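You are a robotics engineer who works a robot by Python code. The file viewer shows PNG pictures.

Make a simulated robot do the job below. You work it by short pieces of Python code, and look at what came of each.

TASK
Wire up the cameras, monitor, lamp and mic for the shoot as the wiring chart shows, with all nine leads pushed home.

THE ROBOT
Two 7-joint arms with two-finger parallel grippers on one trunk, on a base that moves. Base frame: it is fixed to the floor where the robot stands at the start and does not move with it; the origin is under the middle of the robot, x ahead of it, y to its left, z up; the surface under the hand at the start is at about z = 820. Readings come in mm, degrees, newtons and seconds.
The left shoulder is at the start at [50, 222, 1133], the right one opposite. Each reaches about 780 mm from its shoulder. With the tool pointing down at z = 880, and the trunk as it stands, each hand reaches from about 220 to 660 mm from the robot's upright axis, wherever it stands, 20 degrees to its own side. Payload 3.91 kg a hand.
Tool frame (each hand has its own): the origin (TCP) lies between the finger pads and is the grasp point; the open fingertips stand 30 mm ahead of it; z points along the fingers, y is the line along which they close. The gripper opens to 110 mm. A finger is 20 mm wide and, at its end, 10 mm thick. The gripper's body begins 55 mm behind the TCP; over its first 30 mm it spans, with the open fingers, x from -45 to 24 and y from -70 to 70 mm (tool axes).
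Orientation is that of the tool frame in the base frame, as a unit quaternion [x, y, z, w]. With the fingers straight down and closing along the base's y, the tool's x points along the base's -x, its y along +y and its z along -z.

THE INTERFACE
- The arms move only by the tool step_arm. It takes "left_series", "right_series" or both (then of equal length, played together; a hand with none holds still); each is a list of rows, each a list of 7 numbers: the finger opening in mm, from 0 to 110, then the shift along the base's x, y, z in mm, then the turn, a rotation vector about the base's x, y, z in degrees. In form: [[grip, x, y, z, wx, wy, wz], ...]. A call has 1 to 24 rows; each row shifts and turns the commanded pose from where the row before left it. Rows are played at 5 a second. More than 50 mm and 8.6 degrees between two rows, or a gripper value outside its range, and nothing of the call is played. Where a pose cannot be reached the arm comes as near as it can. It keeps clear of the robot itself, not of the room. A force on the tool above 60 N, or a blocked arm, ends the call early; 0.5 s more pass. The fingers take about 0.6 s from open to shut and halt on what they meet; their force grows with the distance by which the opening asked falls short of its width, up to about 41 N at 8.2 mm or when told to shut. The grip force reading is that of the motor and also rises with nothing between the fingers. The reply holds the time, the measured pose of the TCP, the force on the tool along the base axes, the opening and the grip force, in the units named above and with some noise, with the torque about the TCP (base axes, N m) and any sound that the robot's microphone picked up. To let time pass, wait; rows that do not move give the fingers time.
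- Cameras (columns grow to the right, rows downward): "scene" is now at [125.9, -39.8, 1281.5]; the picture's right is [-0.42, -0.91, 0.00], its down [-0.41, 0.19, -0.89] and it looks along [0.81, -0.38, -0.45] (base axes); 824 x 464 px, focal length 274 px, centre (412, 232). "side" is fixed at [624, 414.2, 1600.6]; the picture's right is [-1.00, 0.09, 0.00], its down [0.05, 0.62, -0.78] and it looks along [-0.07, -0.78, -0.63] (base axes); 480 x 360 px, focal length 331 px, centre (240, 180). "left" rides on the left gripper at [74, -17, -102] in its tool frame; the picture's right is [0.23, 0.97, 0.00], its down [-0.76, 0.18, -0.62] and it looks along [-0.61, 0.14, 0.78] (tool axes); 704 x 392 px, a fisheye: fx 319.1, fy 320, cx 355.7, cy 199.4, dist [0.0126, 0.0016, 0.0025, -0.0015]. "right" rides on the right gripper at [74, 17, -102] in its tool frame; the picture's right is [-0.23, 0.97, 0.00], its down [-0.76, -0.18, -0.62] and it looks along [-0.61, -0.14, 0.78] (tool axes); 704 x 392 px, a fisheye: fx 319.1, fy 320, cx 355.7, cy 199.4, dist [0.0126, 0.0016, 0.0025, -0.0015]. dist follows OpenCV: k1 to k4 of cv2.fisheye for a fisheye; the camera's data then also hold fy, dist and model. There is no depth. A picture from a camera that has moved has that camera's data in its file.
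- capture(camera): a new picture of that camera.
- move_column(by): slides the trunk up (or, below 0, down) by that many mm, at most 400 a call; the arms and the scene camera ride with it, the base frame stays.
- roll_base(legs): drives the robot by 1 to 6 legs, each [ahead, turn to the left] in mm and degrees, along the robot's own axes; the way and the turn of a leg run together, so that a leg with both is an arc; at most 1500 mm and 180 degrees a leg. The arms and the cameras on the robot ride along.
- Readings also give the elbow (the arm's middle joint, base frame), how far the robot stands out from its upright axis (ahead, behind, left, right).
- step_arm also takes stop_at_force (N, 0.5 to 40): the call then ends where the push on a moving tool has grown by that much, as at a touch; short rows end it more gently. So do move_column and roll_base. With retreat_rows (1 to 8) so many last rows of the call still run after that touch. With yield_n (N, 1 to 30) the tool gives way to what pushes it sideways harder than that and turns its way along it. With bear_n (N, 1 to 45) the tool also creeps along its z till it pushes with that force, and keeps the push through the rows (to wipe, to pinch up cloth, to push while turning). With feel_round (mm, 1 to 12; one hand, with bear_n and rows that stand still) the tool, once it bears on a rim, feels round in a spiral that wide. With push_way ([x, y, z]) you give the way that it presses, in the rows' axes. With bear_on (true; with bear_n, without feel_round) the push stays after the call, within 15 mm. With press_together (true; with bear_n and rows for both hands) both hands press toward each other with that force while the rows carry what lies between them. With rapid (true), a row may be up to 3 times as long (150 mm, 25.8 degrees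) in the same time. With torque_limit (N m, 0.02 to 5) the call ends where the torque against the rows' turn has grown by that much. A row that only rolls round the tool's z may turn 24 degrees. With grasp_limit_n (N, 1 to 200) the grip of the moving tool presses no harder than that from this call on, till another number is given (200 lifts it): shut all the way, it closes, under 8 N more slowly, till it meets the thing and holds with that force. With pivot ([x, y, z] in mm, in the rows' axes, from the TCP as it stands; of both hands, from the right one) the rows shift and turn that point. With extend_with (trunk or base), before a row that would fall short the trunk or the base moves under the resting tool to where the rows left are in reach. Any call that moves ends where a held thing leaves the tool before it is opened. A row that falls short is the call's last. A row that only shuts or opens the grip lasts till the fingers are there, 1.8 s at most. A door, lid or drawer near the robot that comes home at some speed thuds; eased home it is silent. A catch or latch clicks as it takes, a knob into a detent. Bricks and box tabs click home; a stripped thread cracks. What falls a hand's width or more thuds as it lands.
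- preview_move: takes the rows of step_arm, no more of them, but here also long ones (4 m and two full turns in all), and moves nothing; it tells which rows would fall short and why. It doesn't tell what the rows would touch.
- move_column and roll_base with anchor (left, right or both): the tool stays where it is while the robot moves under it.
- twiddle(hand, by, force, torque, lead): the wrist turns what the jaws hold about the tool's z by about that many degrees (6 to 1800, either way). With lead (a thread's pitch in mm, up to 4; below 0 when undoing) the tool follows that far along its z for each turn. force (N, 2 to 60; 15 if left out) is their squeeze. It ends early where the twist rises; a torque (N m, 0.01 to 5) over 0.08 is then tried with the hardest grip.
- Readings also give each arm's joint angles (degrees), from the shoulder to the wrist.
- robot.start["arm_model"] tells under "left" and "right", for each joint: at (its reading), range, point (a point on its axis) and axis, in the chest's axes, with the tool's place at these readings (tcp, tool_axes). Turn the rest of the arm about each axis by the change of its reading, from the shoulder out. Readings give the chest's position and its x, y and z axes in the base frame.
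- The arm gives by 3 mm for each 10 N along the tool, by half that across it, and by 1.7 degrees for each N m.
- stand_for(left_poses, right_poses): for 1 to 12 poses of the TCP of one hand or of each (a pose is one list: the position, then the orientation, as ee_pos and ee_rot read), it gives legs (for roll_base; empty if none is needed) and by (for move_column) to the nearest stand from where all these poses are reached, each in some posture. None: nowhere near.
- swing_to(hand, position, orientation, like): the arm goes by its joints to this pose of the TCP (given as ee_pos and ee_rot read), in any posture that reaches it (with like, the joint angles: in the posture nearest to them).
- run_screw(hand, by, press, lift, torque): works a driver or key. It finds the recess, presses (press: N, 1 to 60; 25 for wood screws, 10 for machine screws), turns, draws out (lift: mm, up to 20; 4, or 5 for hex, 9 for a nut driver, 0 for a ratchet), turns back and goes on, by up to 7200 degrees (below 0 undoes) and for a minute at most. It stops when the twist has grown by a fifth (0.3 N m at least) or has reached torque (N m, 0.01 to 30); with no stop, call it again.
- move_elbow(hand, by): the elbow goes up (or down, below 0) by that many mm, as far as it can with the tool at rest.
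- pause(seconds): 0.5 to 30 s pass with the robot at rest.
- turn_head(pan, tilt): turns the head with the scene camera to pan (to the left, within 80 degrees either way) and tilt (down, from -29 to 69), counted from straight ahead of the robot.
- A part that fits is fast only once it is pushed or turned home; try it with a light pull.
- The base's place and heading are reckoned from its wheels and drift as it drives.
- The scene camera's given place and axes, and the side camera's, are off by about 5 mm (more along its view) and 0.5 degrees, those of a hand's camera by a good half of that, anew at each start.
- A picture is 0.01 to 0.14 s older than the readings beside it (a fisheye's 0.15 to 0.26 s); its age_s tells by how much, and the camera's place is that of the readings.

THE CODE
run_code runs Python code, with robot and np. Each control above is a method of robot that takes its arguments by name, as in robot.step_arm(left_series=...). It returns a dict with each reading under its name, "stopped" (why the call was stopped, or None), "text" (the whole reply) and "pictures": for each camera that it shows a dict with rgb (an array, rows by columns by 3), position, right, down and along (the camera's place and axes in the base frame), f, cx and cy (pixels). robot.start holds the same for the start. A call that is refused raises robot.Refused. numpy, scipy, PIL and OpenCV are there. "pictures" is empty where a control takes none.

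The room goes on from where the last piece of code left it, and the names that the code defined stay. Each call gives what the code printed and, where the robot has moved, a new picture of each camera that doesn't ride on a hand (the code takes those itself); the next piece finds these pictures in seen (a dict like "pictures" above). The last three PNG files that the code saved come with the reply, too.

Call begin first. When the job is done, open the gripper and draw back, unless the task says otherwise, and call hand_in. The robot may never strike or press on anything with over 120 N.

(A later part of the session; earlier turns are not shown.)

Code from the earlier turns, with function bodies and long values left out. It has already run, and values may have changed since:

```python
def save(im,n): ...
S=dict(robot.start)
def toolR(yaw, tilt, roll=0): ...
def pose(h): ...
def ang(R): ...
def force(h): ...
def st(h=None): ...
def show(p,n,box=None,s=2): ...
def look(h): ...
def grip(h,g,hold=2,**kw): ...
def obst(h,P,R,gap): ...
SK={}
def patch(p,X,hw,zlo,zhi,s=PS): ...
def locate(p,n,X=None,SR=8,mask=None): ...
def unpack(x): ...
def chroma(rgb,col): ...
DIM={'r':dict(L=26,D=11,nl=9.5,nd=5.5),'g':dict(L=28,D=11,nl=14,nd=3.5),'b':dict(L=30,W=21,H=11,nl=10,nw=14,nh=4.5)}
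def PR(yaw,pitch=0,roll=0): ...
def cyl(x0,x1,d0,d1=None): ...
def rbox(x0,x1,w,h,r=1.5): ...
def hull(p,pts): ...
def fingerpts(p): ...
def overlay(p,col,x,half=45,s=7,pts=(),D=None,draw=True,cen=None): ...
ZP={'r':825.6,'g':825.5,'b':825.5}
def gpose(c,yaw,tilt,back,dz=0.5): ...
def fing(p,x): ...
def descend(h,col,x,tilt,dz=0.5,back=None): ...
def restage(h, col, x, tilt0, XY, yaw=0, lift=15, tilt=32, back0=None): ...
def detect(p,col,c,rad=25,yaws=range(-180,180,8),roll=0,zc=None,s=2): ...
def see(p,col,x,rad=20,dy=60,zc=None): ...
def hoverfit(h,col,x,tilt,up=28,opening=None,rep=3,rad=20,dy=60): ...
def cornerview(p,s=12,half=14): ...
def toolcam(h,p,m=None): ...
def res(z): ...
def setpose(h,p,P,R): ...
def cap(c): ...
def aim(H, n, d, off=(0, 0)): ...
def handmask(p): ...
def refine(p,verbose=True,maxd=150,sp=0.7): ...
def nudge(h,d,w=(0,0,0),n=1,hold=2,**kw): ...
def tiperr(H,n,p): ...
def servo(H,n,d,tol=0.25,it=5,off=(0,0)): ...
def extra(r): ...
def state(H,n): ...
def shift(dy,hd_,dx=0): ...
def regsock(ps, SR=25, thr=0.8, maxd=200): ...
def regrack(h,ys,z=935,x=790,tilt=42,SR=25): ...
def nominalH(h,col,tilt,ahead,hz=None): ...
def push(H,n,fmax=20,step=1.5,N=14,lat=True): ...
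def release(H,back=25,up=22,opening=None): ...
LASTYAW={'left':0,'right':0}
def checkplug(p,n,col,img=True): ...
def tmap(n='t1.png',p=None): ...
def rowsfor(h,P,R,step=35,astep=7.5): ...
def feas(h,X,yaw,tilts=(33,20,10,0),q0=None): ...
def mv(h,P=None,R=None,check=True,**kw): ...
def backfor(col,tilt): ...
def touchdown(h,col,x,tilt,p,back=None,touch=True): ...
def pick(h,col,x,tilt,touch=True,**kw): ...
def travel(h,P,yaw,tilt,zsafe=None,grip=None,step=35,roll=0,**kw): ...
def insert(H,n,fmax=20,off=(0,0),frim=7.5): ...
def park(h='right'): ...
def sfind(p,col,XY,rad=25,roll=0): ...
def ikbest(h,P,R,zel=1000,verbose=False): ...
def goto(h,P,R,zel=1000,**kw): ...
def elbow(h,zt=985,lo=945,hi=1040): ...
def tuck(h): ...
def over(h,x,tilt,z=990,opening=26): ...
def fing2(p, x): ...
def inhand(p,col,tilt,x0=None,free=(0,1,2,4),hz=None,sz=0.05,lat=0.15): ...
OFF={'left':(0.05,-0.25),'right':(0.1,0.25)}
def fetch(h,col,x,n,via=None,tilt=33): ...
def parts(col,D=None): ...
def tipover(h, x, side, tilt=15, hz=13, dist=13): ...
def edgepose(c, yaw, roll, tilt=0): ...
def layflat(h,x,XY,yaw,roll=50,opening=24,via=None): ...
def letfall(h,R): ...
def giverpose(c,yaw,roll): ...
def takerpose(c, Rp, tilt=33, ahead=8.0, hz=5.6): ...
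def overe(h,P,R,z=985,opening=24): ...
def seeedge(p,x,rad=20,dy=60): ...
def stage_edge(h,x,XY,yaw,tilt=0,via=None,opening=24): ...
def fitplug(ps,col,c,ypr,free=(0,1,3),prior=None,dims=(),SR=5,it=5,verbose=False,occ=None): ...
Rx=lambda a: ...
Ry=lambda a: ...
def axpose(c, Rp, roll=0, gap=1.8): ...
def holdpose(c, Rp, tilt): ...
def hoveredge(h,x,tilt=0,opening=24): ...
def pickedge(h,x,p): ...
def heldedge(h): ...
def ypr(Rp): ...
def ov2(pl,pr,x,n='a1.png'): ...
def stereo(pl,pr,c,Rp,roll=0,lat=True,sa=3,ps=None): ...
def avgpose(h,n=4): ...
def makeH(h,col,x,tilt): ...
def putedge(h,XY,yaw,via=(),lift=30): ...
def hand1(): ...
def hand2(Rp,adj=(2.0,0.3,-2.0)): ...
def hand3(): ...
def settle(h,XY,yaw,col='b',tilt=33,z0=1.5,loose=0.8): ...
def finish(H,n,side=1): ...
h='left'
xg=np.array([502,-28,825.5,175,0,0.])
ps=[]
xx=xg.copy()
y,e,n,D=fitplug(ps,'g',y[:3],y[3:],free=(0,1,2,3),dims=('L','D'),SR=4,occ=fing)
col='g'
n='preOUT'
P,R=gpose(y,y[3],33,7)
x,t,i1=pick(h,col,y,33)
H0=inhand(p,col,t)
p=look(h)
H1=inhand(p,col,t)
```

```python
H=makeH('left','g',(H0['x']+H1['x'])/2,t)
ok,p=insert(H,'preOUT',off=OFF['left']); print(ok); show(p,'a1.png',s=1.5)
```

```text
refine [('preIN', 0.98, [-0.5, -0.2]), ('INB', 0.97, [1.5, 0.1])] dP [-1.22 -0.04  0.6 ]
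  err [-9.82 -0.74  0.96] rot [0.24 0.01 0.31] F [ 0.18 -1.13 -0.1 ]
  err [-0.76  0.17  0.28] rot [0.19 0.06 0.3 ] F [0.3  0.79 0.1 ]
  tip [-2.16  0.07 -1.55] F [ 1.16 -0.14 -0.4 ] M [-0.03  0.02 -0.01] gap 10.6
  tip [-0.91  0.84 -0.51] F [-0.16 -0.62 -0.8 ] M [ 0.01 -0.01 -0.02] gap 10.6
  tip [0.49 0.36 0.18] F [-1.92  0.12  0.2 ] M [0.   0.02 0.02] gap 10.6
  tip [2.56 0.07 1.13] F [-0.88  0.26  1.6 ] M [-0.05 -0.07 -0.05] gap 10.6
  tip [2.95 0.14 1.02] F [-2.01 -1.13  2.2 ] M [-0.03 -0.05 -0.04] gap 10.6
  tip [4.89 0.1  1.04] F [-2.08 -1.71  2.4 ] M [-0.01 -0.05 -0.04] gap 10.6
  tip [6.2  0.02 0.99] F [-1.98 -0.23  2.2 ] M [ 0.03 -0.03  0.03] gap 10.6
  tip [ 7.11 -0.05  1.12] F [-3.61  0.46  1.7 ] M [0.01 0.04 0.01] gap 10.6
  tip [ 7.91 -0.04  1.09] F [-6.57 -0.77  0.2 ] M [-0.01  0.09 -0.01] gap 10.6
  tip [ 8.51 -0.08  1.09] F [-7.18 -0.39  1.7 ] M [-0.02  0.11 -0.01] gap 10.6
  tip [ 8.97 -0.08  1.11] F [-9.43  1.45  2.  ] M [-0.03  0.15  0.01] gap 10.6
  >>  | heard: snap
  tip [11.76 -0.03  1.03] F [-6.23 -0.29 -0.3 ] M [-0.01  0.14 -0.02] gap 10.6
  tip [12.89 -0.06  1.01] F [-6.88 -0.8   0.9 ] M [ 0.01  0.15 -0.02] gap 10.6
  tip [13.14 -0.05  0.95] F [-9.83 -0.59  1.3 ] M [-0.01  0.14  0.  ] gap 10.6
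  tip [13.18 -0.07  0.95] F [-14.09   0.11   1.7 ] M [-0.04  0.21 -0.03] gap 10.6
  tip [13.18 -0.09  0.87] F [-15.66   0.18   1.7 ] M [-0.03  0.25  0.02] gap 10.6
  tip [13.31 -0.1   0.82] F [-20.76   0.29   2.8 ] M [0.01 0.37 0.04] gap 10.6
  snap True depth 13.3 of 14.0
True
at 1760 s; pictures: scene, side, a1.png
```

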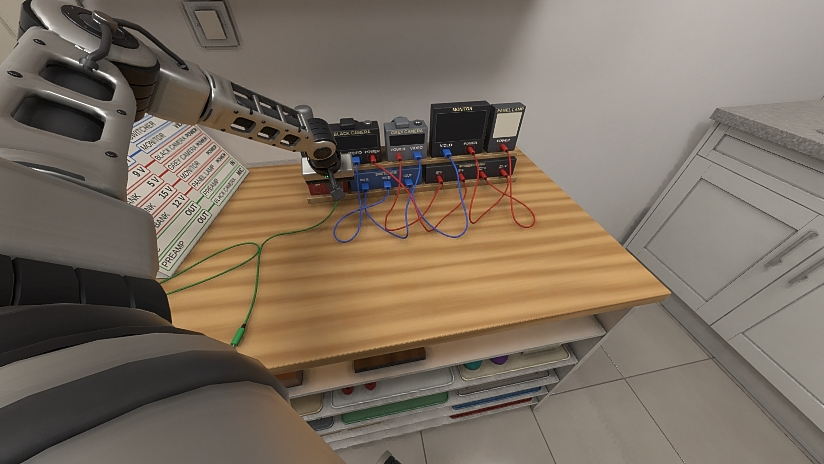

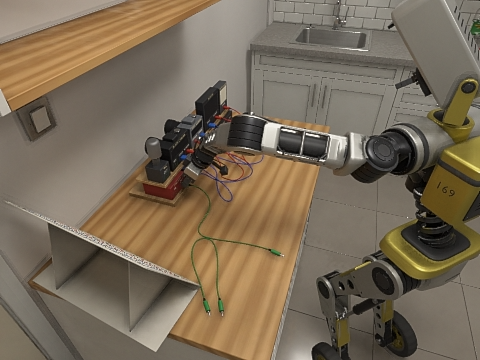

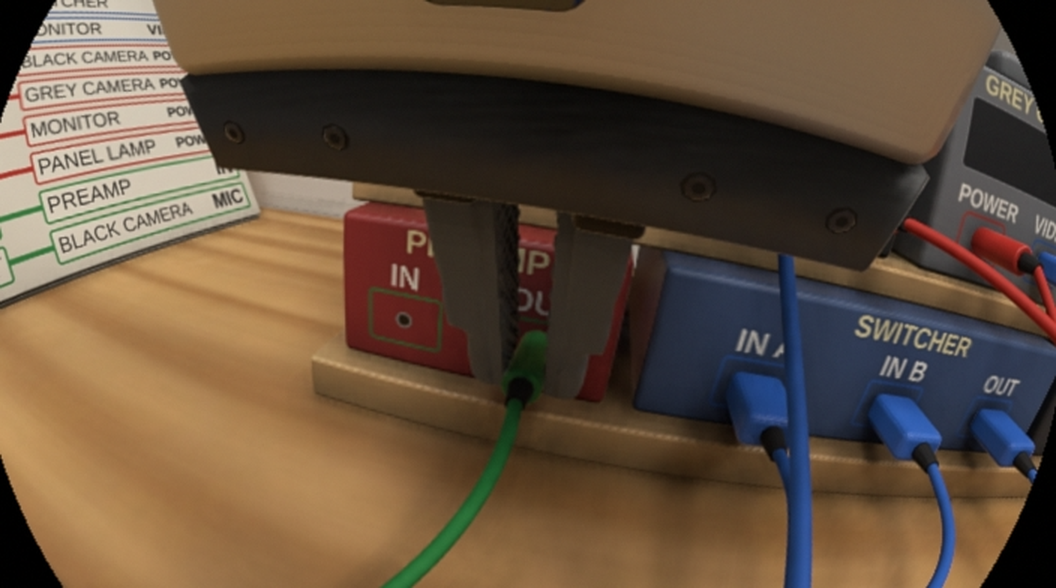

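```python
im=finish(H,'preOUT',side=1); save(im,'a.png')
mv(h,[740,-120,1010],toolR(-20,33),grip=40,fix=False)
x=sfind(cap('side'),'g',(508,10),rad=20); 
if np.cos(np.radians(x[3]-170))<0: x[3]+=180
print(x); over(h,x,33,z=965,opening=25)
x,t,i1=pick(h,'g',x,33); p=look(h); H0=inhand(p,'g',t); LASTYAW[h]=x[3]; save(np.hstack([i1[:448],H0['img']]),'a2.png'); st(h)
```

```text
check preOUT gap to panel 0.1 yaw,pitch [0.59 2.11] e 0.15 57 refs 4
  found [ 514.    15.   825.6 -164.     0.     0. ] 16
[ 514.    15.   825.6 -164.     0.     0. ]
  q [  85.  124.  -91.  121.  118. -101. -120.] elb [ 402.  224. 1158.]
  see [ 510.7    16.91  825.6  -192.11    0.      0.  ] score 46 e 0.08 73
  see [ 510.4    17.45  825.6  -192.03    0.      0.  ] score 49 e 0.16 65
  down z -0.6065073885132051 F [0.61 0.6  3.7 ] dxy [ 0.74 -0.04]
  gap 10.5 F [0.23 0.21 3.3 ]
  inhand [8.88 0.42 5.83 0.   2.01 0.  ] e 0.02 13
left P [527.15  14.88 872.8 ] ytr [167.88  32.5    0.05] F [ 0.36 -0.06 -0.6 ] gap 10.5 gf 41.0 q [82, 111, -107, 120, 101, -91, -140] elb [ 465.  198. 1151.]
at 1787 s; pictures: scene, side, a.png, a2.png
```

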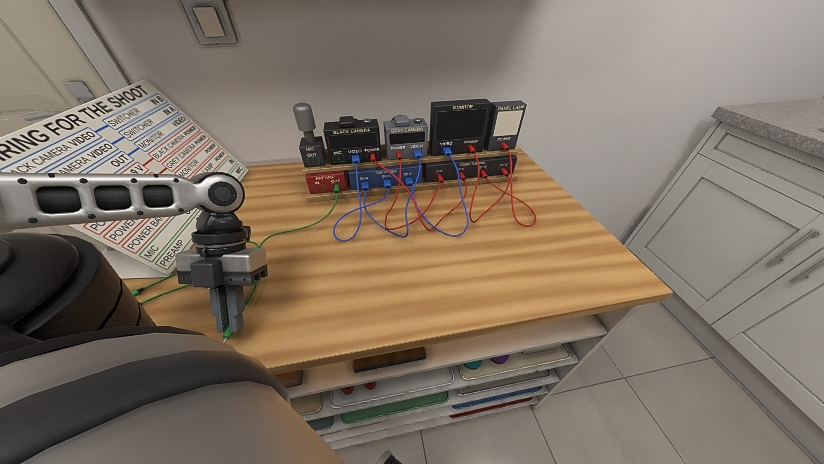

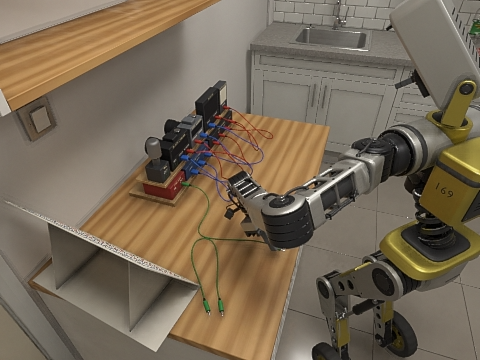

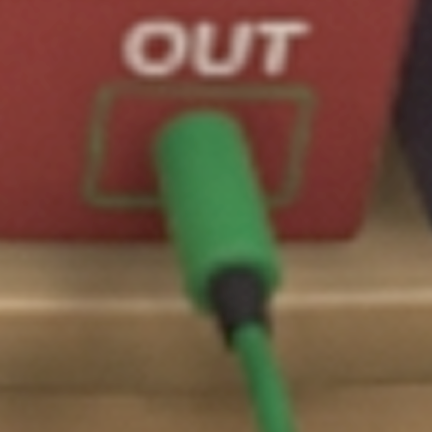

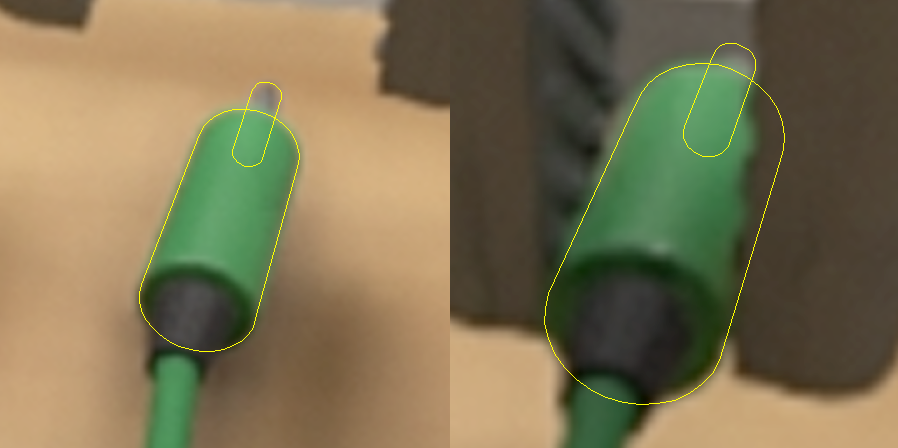

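```python
n='bMIC'
travel(h,[550,-40,925],205,33,step=15); LASTYAW[h]=-155
travel(h,[590,-150,950],-100,33,step=15); st(h)
travel(h,[660,-240,985],-45,33,step=15); st(h)
travel(h,[760,-190,985],0,33,step=15); travel(h,[SK[n][0]-95,SK[n][1],SK[n][2]+32],0,33,step=12); st(h)
p=look(h); H1=inhand(p,'g',t); save(np.hstack([H0['img'],H1['img']]),'a2.png'); show(p,'a1.png',s=1.5)
```

```text
Traceback (most recent call last):
  File "code154", line 2, in <module>
    travel(h,[550,-40,925],205,33,step=15); LASTYAW[h]=-155
    ~~~~~~^^^^^^^^^^^^^^^^^^^^^^^^^^^^^^^^
  File "code65", line 16, in travel
    mv(h,P0+(P1-P0)*t,toolR(*(a0+(np.array([yaw,tilt,roll])-a0)*t)),grip=grip,fix=False,step=step,**kw)
    ~~^^^^^^^^^^^^^^^^^^^^^^^^^^^^^^^^^^^^^^^^^^^^^^^^^^^^^^^^^^^^^^^^^^^^^^^^^^^^^^^^^^^^^^^^^^^^^^^^^
  File "code64", line 7, in mv
    if 'every row is in reach' not in t: raise Abort('preview: '+t[:260])
                                         ^^^^^^^^^^^^^^^^^^^^^^^^^^^^^^^^
Abort: preview: left hand would fall short: row 5, 6, 7, 8 (row 5: joint 4 at its end (1 is at the shoulder); short by 2.0 mm and 5.0 degrees; the last pose is in reach with the trunk moved by -250.0 mm; with extend_with the robot looks for a place from which the rows are in
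at 1791 s; pictures: scene, side
```

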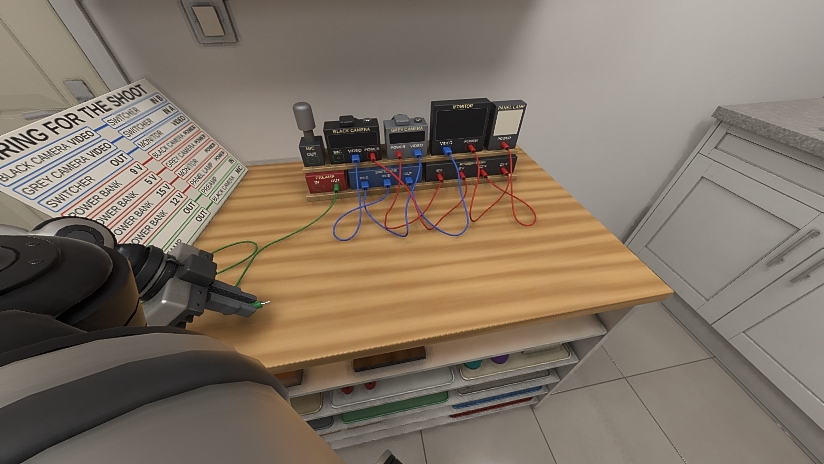

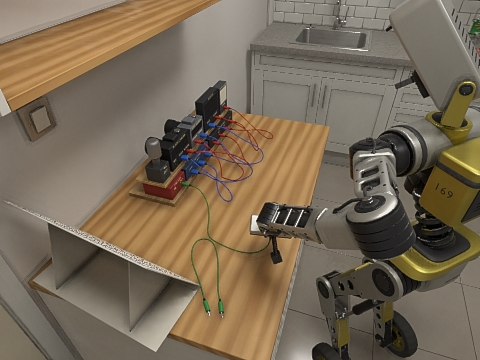

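```python
st(h); LASTYAW[h]=ang(pose(h)[1])[0]
travel(h,[600,-140,950],-75,33,step=15); st(h)
travel(h,[670,-240,985],-45,33,step=15); st(h)
travel(h,[760,-190,985],0,33,step=15); travel(h,[SK[n][0]-95,SK[n][1],SK[n][2]+32],0,33,step=12); st(h)
p=look(h); H1=inhand(p,'g',t); save(np.hstack([H0['img'],H1['img']]),'a2.png'); show(p,'a1.png',s=1.5)
```

```text
left P [534.36  -0.63 889.  ] ytr [-78.52  32.87   0.22] F [ 0.34  0.7  -1.1 ] gap 10.5 gf 40.6 q [69, 142, -110, 134, 117, -36, -69] elb [ 317.  227. 1212.]
left P [ 598.64 -139.7   949.1 ] ytr [-75.32  33.07  -0.11] F [ 0.56  0.47 -1.1 ] gap 10.5 gf 40.9 q [54, 117, -74, 136, 97, -34, -14] elb [ 449.  194. 1221.]
left P [ 670.32 -240.    984.2 ] ytr [-44.53  33.03   0.09] F [-0.67  0.03  0.4 ] gap 10.5 gf 40.7 q [12, 64, -1, 128, 57, -88, 34] elb [ 546.   95. 1026.]
left P [ 826.56 -161.51  956.1 ] ytr [ 0.14 32.98  0.17] F [-0.19 -1.29  0.6 ] gap 10.5 gf 40.8 q [25, 60, -9, 98, 37, -92, 52] elb [ 564.   58. 1020.]
  inhand [8.65 0.27 5.79 0.   1.71 0.  ] e 0.09 14
at 1802 s; pictures: scene, side, a2.png, a1.png
```

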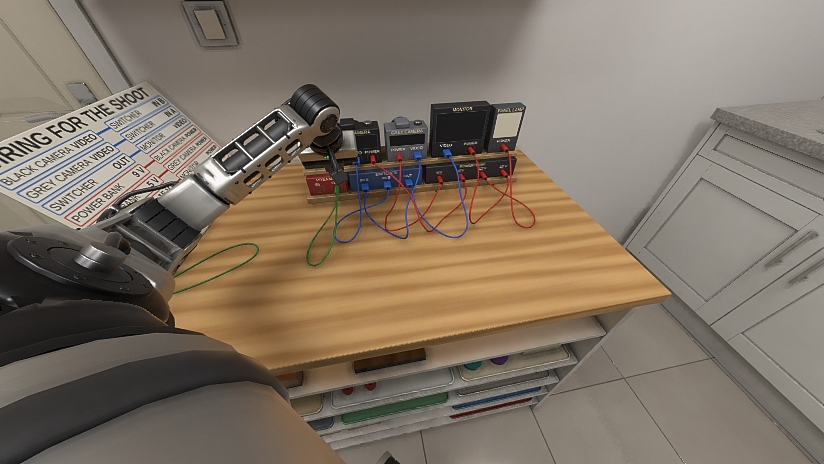

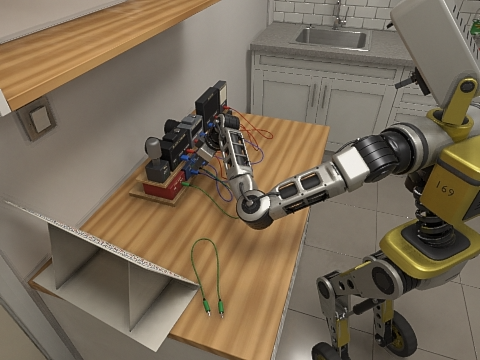

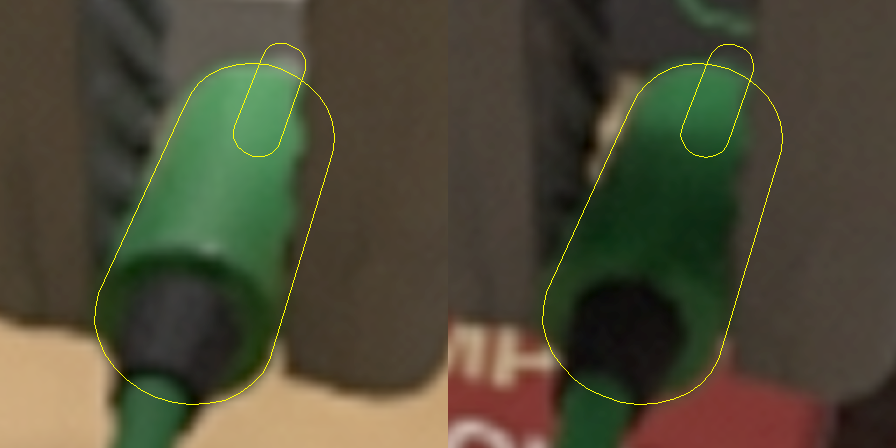

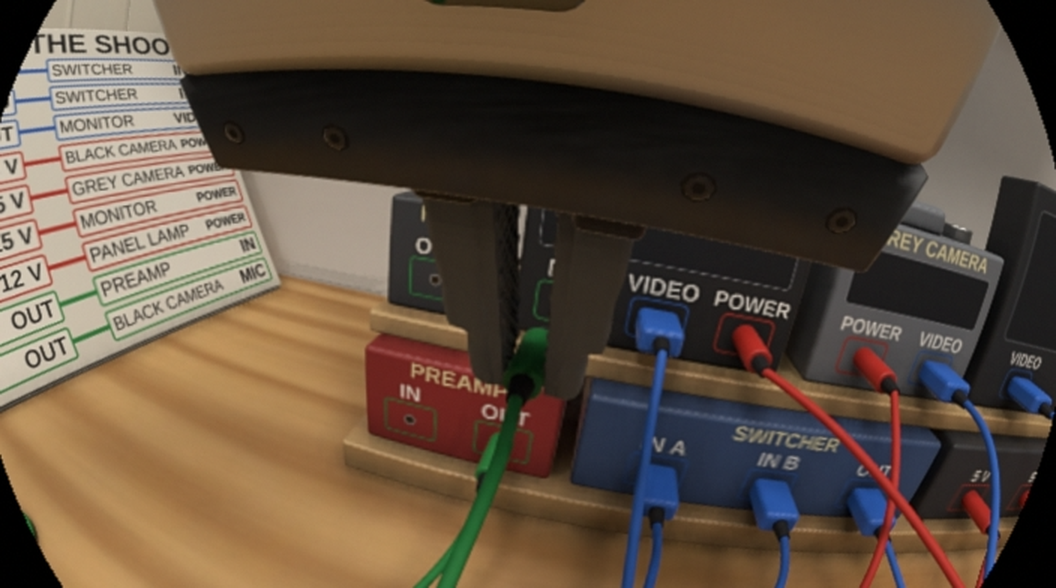

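```python
H=makeH('left','g',(H0['x']+H1['x'])/2,t)
ok,p=insert(H,'bMIC',off=(0.0,0.7)); print(ok); show(p,'a1.png',s=1.5)
if ok: im=finish(H,'bMIC',side=1); save(im,'a.png')
```

```text
refine [('preIN', 0.99, [-1.0, -0.6]), ('INB', 0.95, [-0.4, 0.1]), ('mic', 0.88, [-1.1, -0.3]), ('bVID', 0.96, [-0.8, -0.4]), ('bPOW', 0.96, [-0.6, -0.4]), ('gPOW', 0.96, [-0.0, -0.3])] dP [-0.37  0.85  0.53]
  err [-8.2  -0.04  0.49] rot [-0.26 -0.23  0.06] F [ 0.57  0.92 -0.3 ]
  err [-0.6   0.14 -0.14] rot [-0.27 -0.17  0.08] F [-0.11 -0.49 -0.7 ]
  tip [-1.75 -0.11  1.26] F [-0.79  0.3   0.4 ] M [-0.01 -0.01 -0.01] gap 10.5
  tip [-0.56  0.66  1.13] F [ 0.51  0.34 -0.1 ] M [ 0.01  0.   -0.01] gap 10.5
  tip [1.71 0.13 0.85] F [-0.09  1.17  0.3 ] M [0.02 0.02 0.04] gap 10.5
  tip [2.32 0.02 0.85] F [-1.02  0.31 -0.2 ] M [0.05 0.04 0.04] gap 10.5
  tip [3.89 0.06 0.9 ] F [-2.84  1.68 -1.1 ] M [0.03 0.07 0.06] gap 10.5
  tip [5.49 0.12 0.86] F [-1.19 -1.74 -0.7 ] M [-0.02  0.09 -0.02] gap 10.5
  tip [6.88 0.06 0.83] F [-1.83  0.16 -1.9 ] M [-0.02  0.09 -0.02] gap 10.5
  tip [7.6  0.07 0.9 ] F [-3.38  0.45  0.2 ] M [0.01 0.12 0.03] gap 10.5
  tip [8.62 0.08 0.85] F [-6.15 -0.47 -1.2 ] M [0.01 0.17 0.02] gap 10.5
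  tip [8.99 0.08 0.87] F [-8.01 -1.2   0.3 ] M [-0.02  0.17 -0.01] gap 10.5
  tip [11.09  0.03  0.84] F [-6.94 -0.17 -0.9 ] M [-0.03  0.17 -0.03] gap 10.5
  >>  | heard: snap
  tip [12.33 -0.01  0.7 ] F [-7.05  0.55 -1.  ] M [-0.    0.17 -0.02] gap 10.5
  tip [13.61  0.    0.67] F [-8.36 -0.92 -1.1 ] M [-0.01  0.19  0.01] gap 10.5
  tip [13.61  0.02  0.65] F [-11.4   -0.75   0.  ] M [-0.    0.25  0.01] gap 10.5
  tip [13.63 -0.    0.59] F [-16.33   1.19   0.  ] M [-0.01  0.31  0.03] gap 10.5
  tip [13.65 -0.    0.61] F [-19.69   1.1   -1.1 ] M [-0.    0.35  0.  ] gap 10.5
  tip [13.65 -0.05  0.59] F [-23.85   2.29   0.4 ] M [0.02 0.48 0.07] gap 10.5
  snap True depth 13.6 of 14.0
True
  check bMIC gap to panel 0.4 yaw,pitch [1.14 2.02] e 0.16 55 refs 4
at 1831 s; pictures: scene, side, a1.png, a.png
```

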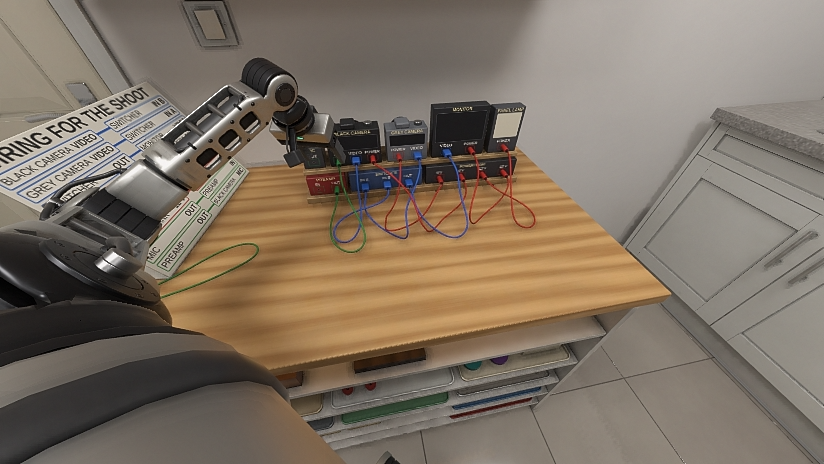

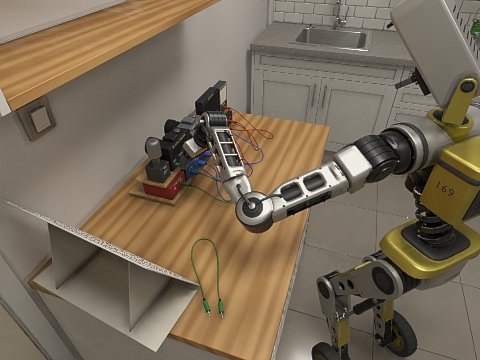

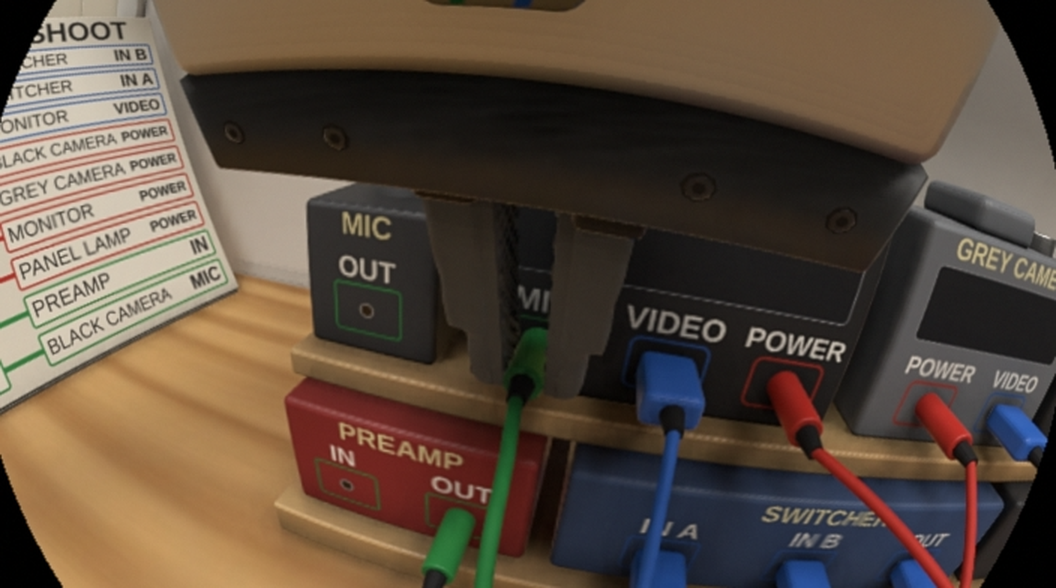

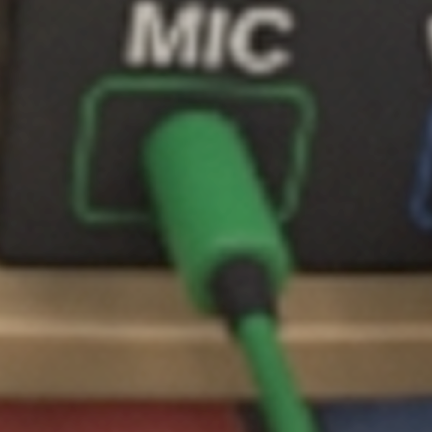

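```python
xg=np.array([597,228,825.6,125,0,0.])
for XY,yaw in ((xg[:2],125),((570,120),180),((600,0),-110),((620,-250),-80),((640,100),70),((700,0),20)):
    P,R=gpose(XY,yaw,33,8); print(XY,yaw,[(np.round(q).astype(int).tolist(),round(e,1)) for q,e in (ikbest(h,P,R),ikbest(h,P+[0,0,100],R))],{k:round(v) for k,v in obst(h,P,R,25).items()},{k:round(v) for k,v in obst(h,P+[0,0,110],R,25).items()})
```

```text
[597. 228.] 125 [([-55, 49, 56, 97, 47, -113, 140], np.float64(0.0)), ([79, 124, -94, 103, 76, -104, 149], np.float64(0.0))] {'table': 53, 'rack': 238, 'chart': -5} {'table': 163, 'rack': 261, 'chart': 49}
(570, 120) 180 [([82, 113, -113, 93, 105, -90, -159], np.float64(0.0)), ([75, 119, -91, 99, 108, -105, -156], np.float64(0.0))] {'table': 53, 'rack': 236, 'chart': 50} {'table': 163, 'rack': 243, 'chart': 101}
(600, 0) -110 [([-40, 37, 57, 105, 87, -101, -88], np.float64(0.0)), ([-51, 46, 72, 111, 103, -104, -77], np.float64(0.0))] {'table': 53, 'rack': 213, 'chart': 60} {'table': 163, 'rack': 235, 'chart': 113}
(620, -250) -80 [([-16, 58, 4, 122, 63, -63, -11], np.float64(0.0)), ([-5, 56, 15, 129, 71, -85, -7], np.float64(0.0))] {'table': 53, 'rack': 200, 'chart': 282} {'table': 163, 'rack': 220, 'chart': 336}
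(640, 100) 70 [([-49, 49, 40, 123, 30, -106, 115], np.float64(0.0)), ([92, 119, -100, 130, 57, -104, 125], np.float64(0.0))] {'table': 53, 'rack': 210, 'chart': 80} {'table': 163, 'rack': 232, 'chart': 134}
(700, 0) 20 [([-36, 41, 33, 126, 21, -88, 66], np.float64(0.0)), ([-35, 50, 48, 134, 36, -104, 66], np.float64(0.0))] {'table': 53, 'rack': 188, 'chart': 141} {'table': 163, 'rack': 208, 'chart': 196}
at 1831 s; pictures: none, as the robot has not moved
```

```python
for yaw in (125,-55):
  for tl in (0,-15,15):
    P,R=gpose(xg,yaw,tl,11); print(yaw,tl,[(np.round(q).astype(int).tolist(),round(e,1)) for q,e in (ikbest(h,P,R),ikbest(h,P+[0,0,100],R))],round(obst(h,P,R,25)['chart']),round(obst(h,P+[0,0,60],R,25)['chart']))
for XY,yaw,tl in (((560,120),0,15),((600,0),60,15),((640,-200),110,15),((700,-60),160,15),((600,-260),110,15)):
    P,R=gpose(XY,yaw,tl,11); print(XY,yaw,[(np.round(q).astype(int).tolist(),round(e,1)) for q,e in (ikbest(h,P,R),ikbest(h,P+[0,0,50],R))])
```

```text
125 0 [([-49, 31, 76, 98, 57, -103, 120], np.float64(0.0)), ([-59, 38, 90, 102, 69, -113, 126], np.float64(0.0))] 16 21
125 -15 [([-44, 26, 84, 94, 64, -102, 110], np.float64(0.0)), ([-56, 33, 95, 98, 77, -109, 119], np.float64(0.0))] 34 35
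125 15 [([-53, 38, 67, 100, 51, -107, 130], np.float64(0.0)), ([95, 135, -94, 104, 76, -103, 139], np.float64(0.0))] -1 18
-55 0 [([58, 130, -109, 98, 110, -46, -53], np.float64(0.0)), ([-59, 37, 90, 102, 69, -113, -54], np.float64(0.0))] 4 17
-55 -15 [([65, 125, -106, 100, 89, -64, -35], np.float64(0.0)), ([96, 135, -94, 104, 76, -103, -42], np.float64(0.0))] -6 19
-55 15 [([52, 131, -116, 94, 149, -36, -90], np.float64(0.0)), ([-56, 33, 95, 98, 77, -109, -61], np.float64(0.0))] 23 26
(560, 120) 0 [([45, 135, -110, 131, 53, -21, 65], np.float64(0.0)), ([42, 145, -101, 135, 76, -23, 45], np.float64(0.0))]
(600, 0) 60 [([-46, 51, 36, 132, 47, -104, 117], np.float64(0.0)), ([-52, 57, 49, 136, 58, -107, 121], np.float64(0.0))]
(640, -200) 110 [([61, 63, -75, 101, 79, -96, -168], np.float64(0.0)), ([68, 65, -75, 104, 84, -102, -167], np.float64(0.0))]
(700, -60) 160 [([9, 77, -18, 89, 84, -95, -152], np.float64(0.0)), ([7, 78, -7, 92, 85, -103, -151], np.float64(0.0))]
(600, -260) 110 [([60, 52, -72, 100, 77, -101, -159], np.float64(0.0)), ([71, 55, -78, 103, 85, -103, -157], np.float64(0.0))]
at 1831 s; pictures: none, as the robot has not moved
```

```python
mv(h,[760,-130,1020],toolR(-20,33),grip=25,fix=False)
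mv(h,[640,40,1000],toolR(40,10),fix=False); elbow(h); st(h)
over(h,xg,-15,z=960,opening=24)
x,p=hoverfit(h,'g',xg,-15,opening=24); save(overlay(p,'g',x,s=5),'a1.png'); show(p,'a2.png',s=1.5); st(h)
```

```text
left P [ 640.99   40.23 1001.9 ] ytr [39.86  9.74  0.06] F [-0.48  0.33 -0.1 ] gap 25.2 gf 0.0 q [-55, 58, 79, 125, 75, -116, 84] elb [ 432.  202. 1066.]
  q [ -55.   34.   97.   98.   77. -112.  119.] elb [ 312.  202. 1017.]
  see [598.34 231.91 825.6  118.56   0.     0.  ] score 40 e 0.11 77
  see [598.1  231.5  825.6  118.69   0.     0.  ] score 44 e 0.14 83
left P [595.27 236.93 880.5 ] ytr [118.77 -15.04   0.02] F [-0.58  0.07  0.8 ] gap 24.3 gf 0.0 q [-51, 30, 86, 93, 71, -102, 107] elb [305. 190. 989.]
at 1840 s; pictures: scene, side, a1.png, a2.png
```

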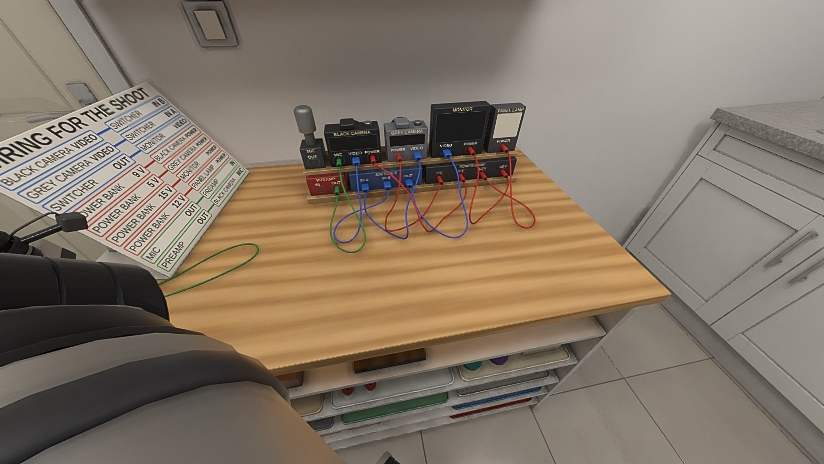

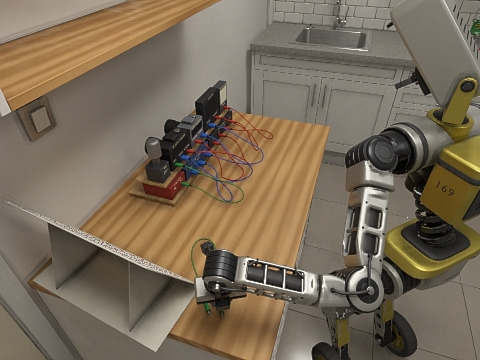

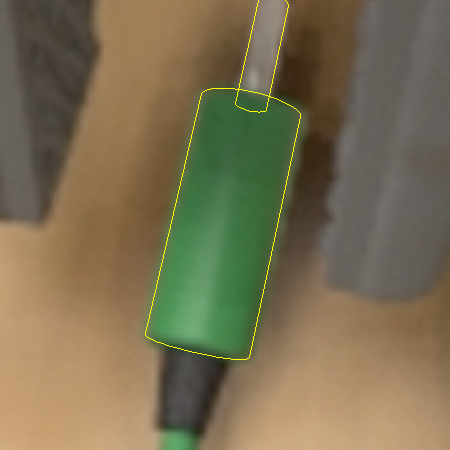

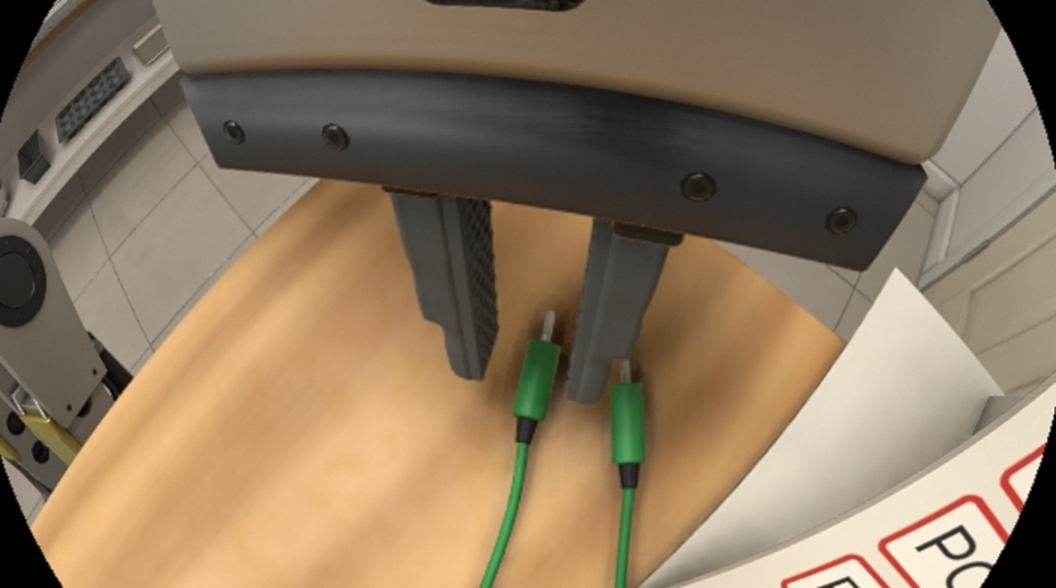

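```python
touchdown(h,'g',x,-15,p,touch=False); grip(h,13,hold=0); grip(h,0); print(S[h+'_finger_gap']); assert abs(S[h+'_finger_gap']-10.4)<1
nudge(h,[-8,0,35],n=4,hold=0); LASTYAW[h]=119
for P_,yw in (([585,160,935],95),([605,30,950],50),([610,-120,945],0),([600,-250,915],-50)):
    travel(h,P_,yw,-15,step=15); print(pose(h)[0].round(),force(h),np.round(S[h+'_joint angles']))
P,R=gpose((595,-355),-65,-15,11); travel(h,P+[0,0,20],-65,-15,step=12)
mv(h,P+[0,0,0.8],R,step=5,hold=1,fix=False); grip(h,13,hold=1); grip(h,25,hold=1); nudge(h,[0,0,30],n=3,hold=1)
p=look(h); y,e,n_=see(p,'g',np.r_[595,-355,825.6,-65,0,0],rad=25); show(p,'a2.png',s=1)
```

```text
down z 1.234034760302552 F [-0.2   0.68  0.4 ] dxy [-1.67  0.53]
10.3
[585. 160. 935.] [-0.89  0.04 -0.2 ] [ -54.   33.   87.  108.   81. -112.  103.]
[604.  30. 951.] [ 0.15  0.4  -0.6 ] [ -50.   50.   71.  117.   89. -113.   90.]
[ 611. -120.  944.] [-0.59 -0.16 -0.4 ] [  -4.   67.   15.  117.   89. -114.   71.]
[ 599. -251.  915.] [ 0.03 -0.31  0.  ] [  50.   54.  -48.  106.   80. -115.   40.]
  see [ 594.27 -353.24  825.6   -61.83    0.      0.  ] score 48 e 0.19 83
at 1865 s; pictures: scene, side, a2.png
```

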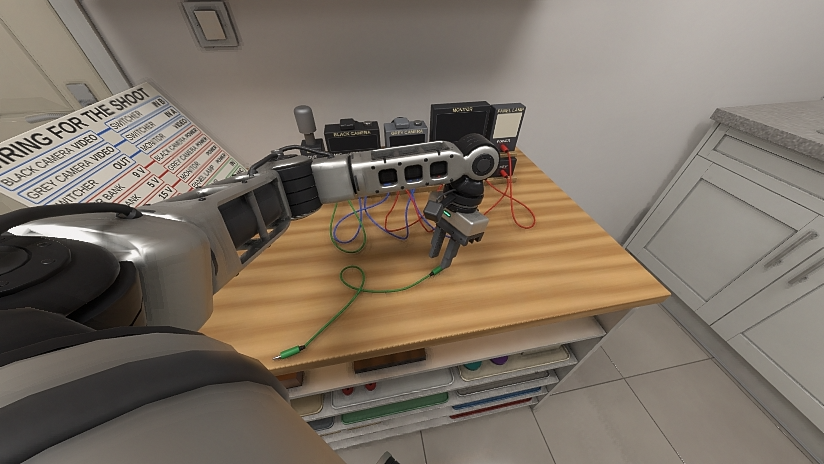

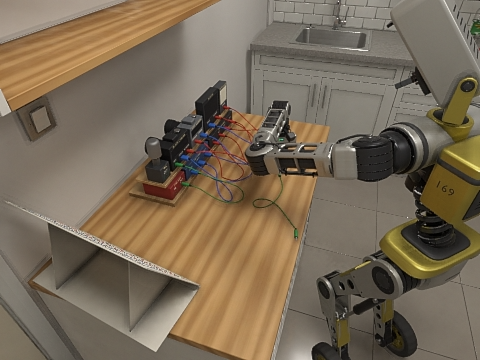

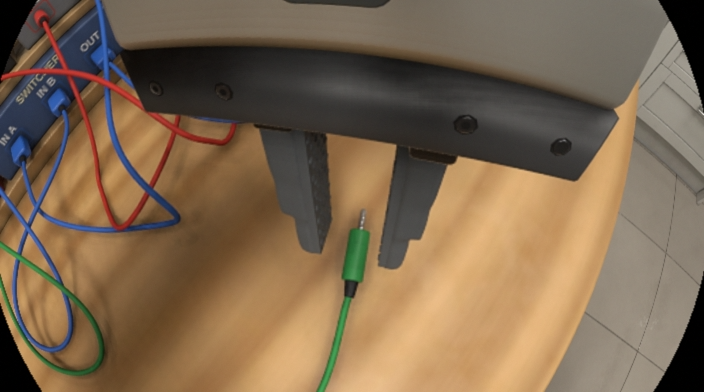

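```python
P,R=gpose(y,y[3],33,8); print([(np.round(q).astype(int).tolist(),round(e,1)) for q,e in (ikbest(h,P,R),ikbest(h,P+[0,0,40],R))])
mv(h,P+[0,0,40],R,fix=False,step=15); elbow(h); st(h)
x,t,i1=pick(h,'g',y,33); p=look(h); H0=inhand(p,'g',t); LASTYAW[h]=x[3]
travel(h,[660,-340,935],-40,33,step=12); travel(h,[740,-250,985],-10,33,step=15); st(h)
p=look(h); H1=inhand(p,'g',t); save(np.hstack([i1[:448],H0['img'],H1['img']]),'a2.png')
```

```text
[([28, 57, -47, 123, 38, -68, 39], np.float64(0.0)), ([28, 56, -40, 126, 42, -75, 37], np.float64(0.0))]
left P [ 586.43 -340.26  892.2 ] ytr [-62.06  33.21   0.09] F [-0.33 -0.48  0.5 ] gap 24.7 gf 0.0 q [24, 52, -34, 127, 41, -78, 34] elb [551.  32. 983.]
  see [ 594.96 -353.65  825.6   -61.93    0.      0.  ] score 45 e 0.1 66
  down z 0.19349261148674946 F [ 0.88 -0.48  2.3 ] dxy [ 0.85 -1.46]
  gap 10.6 F [-0.88  0.26  1.9 ]
  inhand [ 6.3   0.3   5.49  0.   -1.77  0.  ] e 0.13 20
left P [ 741.75 -251.22  985.3 ] ytr [-10.06  33.42   0.11] F [0.56 0.47 0.5 ] gap 10.6 gf 41.5 q [36, 54, -21, 113, 37, -104, 58] elb [ 578.   17. 1011.]
  inhand [ 6.57  0.17  5.53  0.   -1.01  0.  ] e 0.12 18
at 1882 s; pictures: scene, side, a2.png
```

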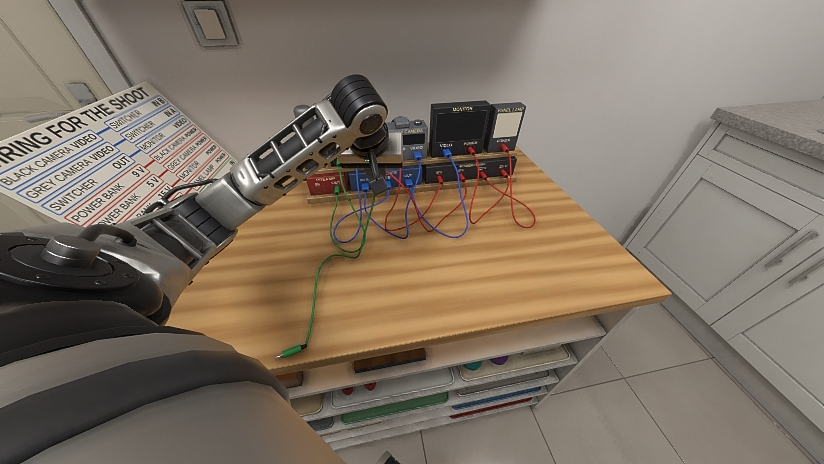

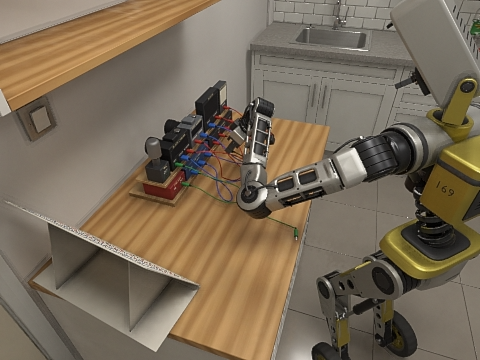

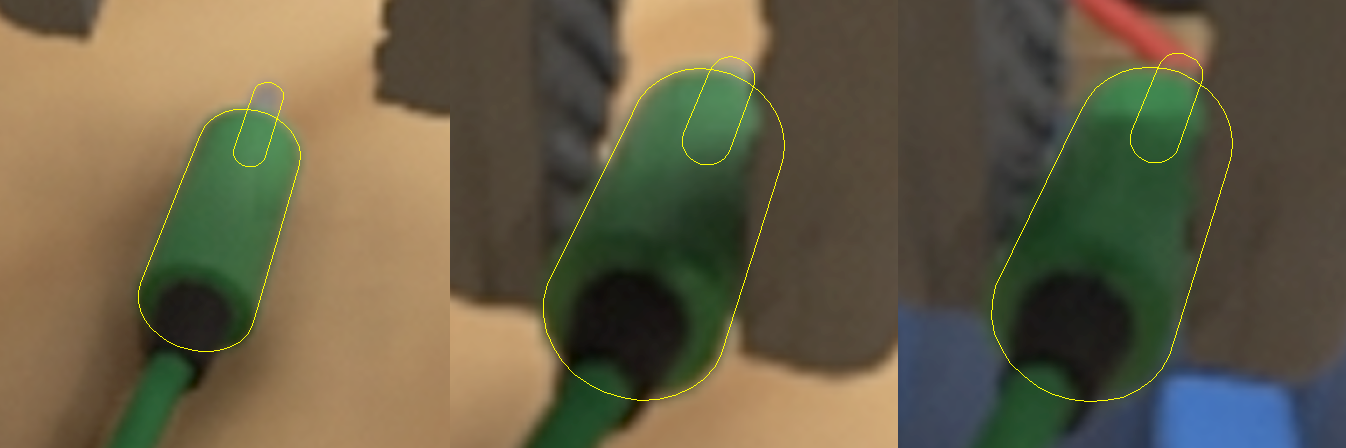

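```python
n='preIN'; H=makeH('left','g',[6.5,0.25,825.5,0,-1.2,0],t)
travel(h,[785,-80,985],0,33,step=15); travel(h,[815,-85,900],0,33,step=12); st(h)
ok,p=insert(H,n,off=(0.0,0.45)); print(ok); show(p,'a1.png',s=1.5)
if ok: im=finish(H,n,side=1); save(im,'a.png')
```

```text
left P [814.96 -86.66 899.8 ] ytr [ 0.1  32.9   0.04] F [-0.09 -0.04 -0.4 ] gap 10.6 gf 40.9 q [-7, 64, 13, 102, 40, -79, 51] elb [ 518.  123. 1021.]
  refine [('preOUT', 0.98, [-0.5, -0.5])] dP [0.18 0.3  0.33]
  err [-9.38  0.1   0.98] rot [ 0.21 -0.18  0.44] F [ 0.06 -0.63  1.1 ]
  err [-0.14 -0.33 -0.22] rot [ 0.19 -0.12 -0.08] F [ 0.06 -0.85 -0.5 ]
  tip [-1.1   0.21  0.35] F [ 0.21 -0.46  0.3 ] M [ 0.04 -0.01  0.  ] gap 10.6
  tip [0.15 0.14 0.17] F [-0.35  0.28 -0.3 ] M [ 0.01 -0.01 -0.02] gap 10.6
  tip [1.11 0.05 0.55] F [ 0.67 -1.24 -0.2 ] M [-0.05 -0.    0.02] gap 10.6
  tip [ 2.37 -0.12  0.62] F [-0.34  0.51  0.2 ] M [ 0.01  0.07 -0.01] gap 10.6
  tip [ 4.98 -0.31  0.2 ] F [-2.88  0.79 -0.7 ] M [0.02 0.08 0.05] gap 10.6
  tip [ 5.86 -0.17  0.34] F [-1.71 -0.11 -0.2 ] M [-0.04  0.06 -0.03] gap 10.6
  tip [ 7.99 -0.36  0.14] F [-1.85  0.7  -0.4 ] M [-0.    0.01  0.04] gap 10.6
  tip [ 8.3  -0.4   0.49] F [-4.21  1.06 -0.3 ] M [0.01 0.14 0.07] gap 10.6
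  tip [ 8.52 -0.37  0.42] F [-5.52 -0.41 -0.7 ] M [ 0.03  0.13 -0.01] gap 10.5
  tip [ 9.04 -0.32  0.58] F [-7.45  0.7   0.3 ] M [-0.01  0.19  0.01] gap 10.5
  tip [ 9.58 -0.28  0.48] F [-8.25  1.76  0.7 ] M [0.06 0.17 0.04] gap 10.5
  >>  | heard: snap
  tip [13.06 -0.32  0.33] F [-6.03  0.24 -0.5 ] M [0.04 0.13 0.02] gap 10.5
  tip [14.25 -0.41  0.42] F [-6.78  0.67  0.3 ] M [0.03 0.16 0.05] gap 10.5
  tip [14.36 -0.38  0.48] F [-11.03  -0.59   0.3 ] M [0.05 0.2  0.01] gap 10.5
  tip [14.47 -0.35  0.46] F [-12.96   1.5   -0.6 ] M [0.01 0.26 0.01] gap 10.5
  tip [14.21 -0.34  0.47] F [-18.34   0.28   1.2 ] M [ 0.03  0.32 -0.01] gap 10.5
  tip [14.28 -0.41  0.2 ] F [-23.19   1.06   2.1 ] M [0.04 0.39 0.01] gap 10.5
  snap True depth 14.3 of 14.0
True
  check preIN gap to panel -0.1 yaw,pitch [1.05 1.55] e 0.11 57 refs 2
at 1916 s; pictures: scene, side, a1.png, a.png
```

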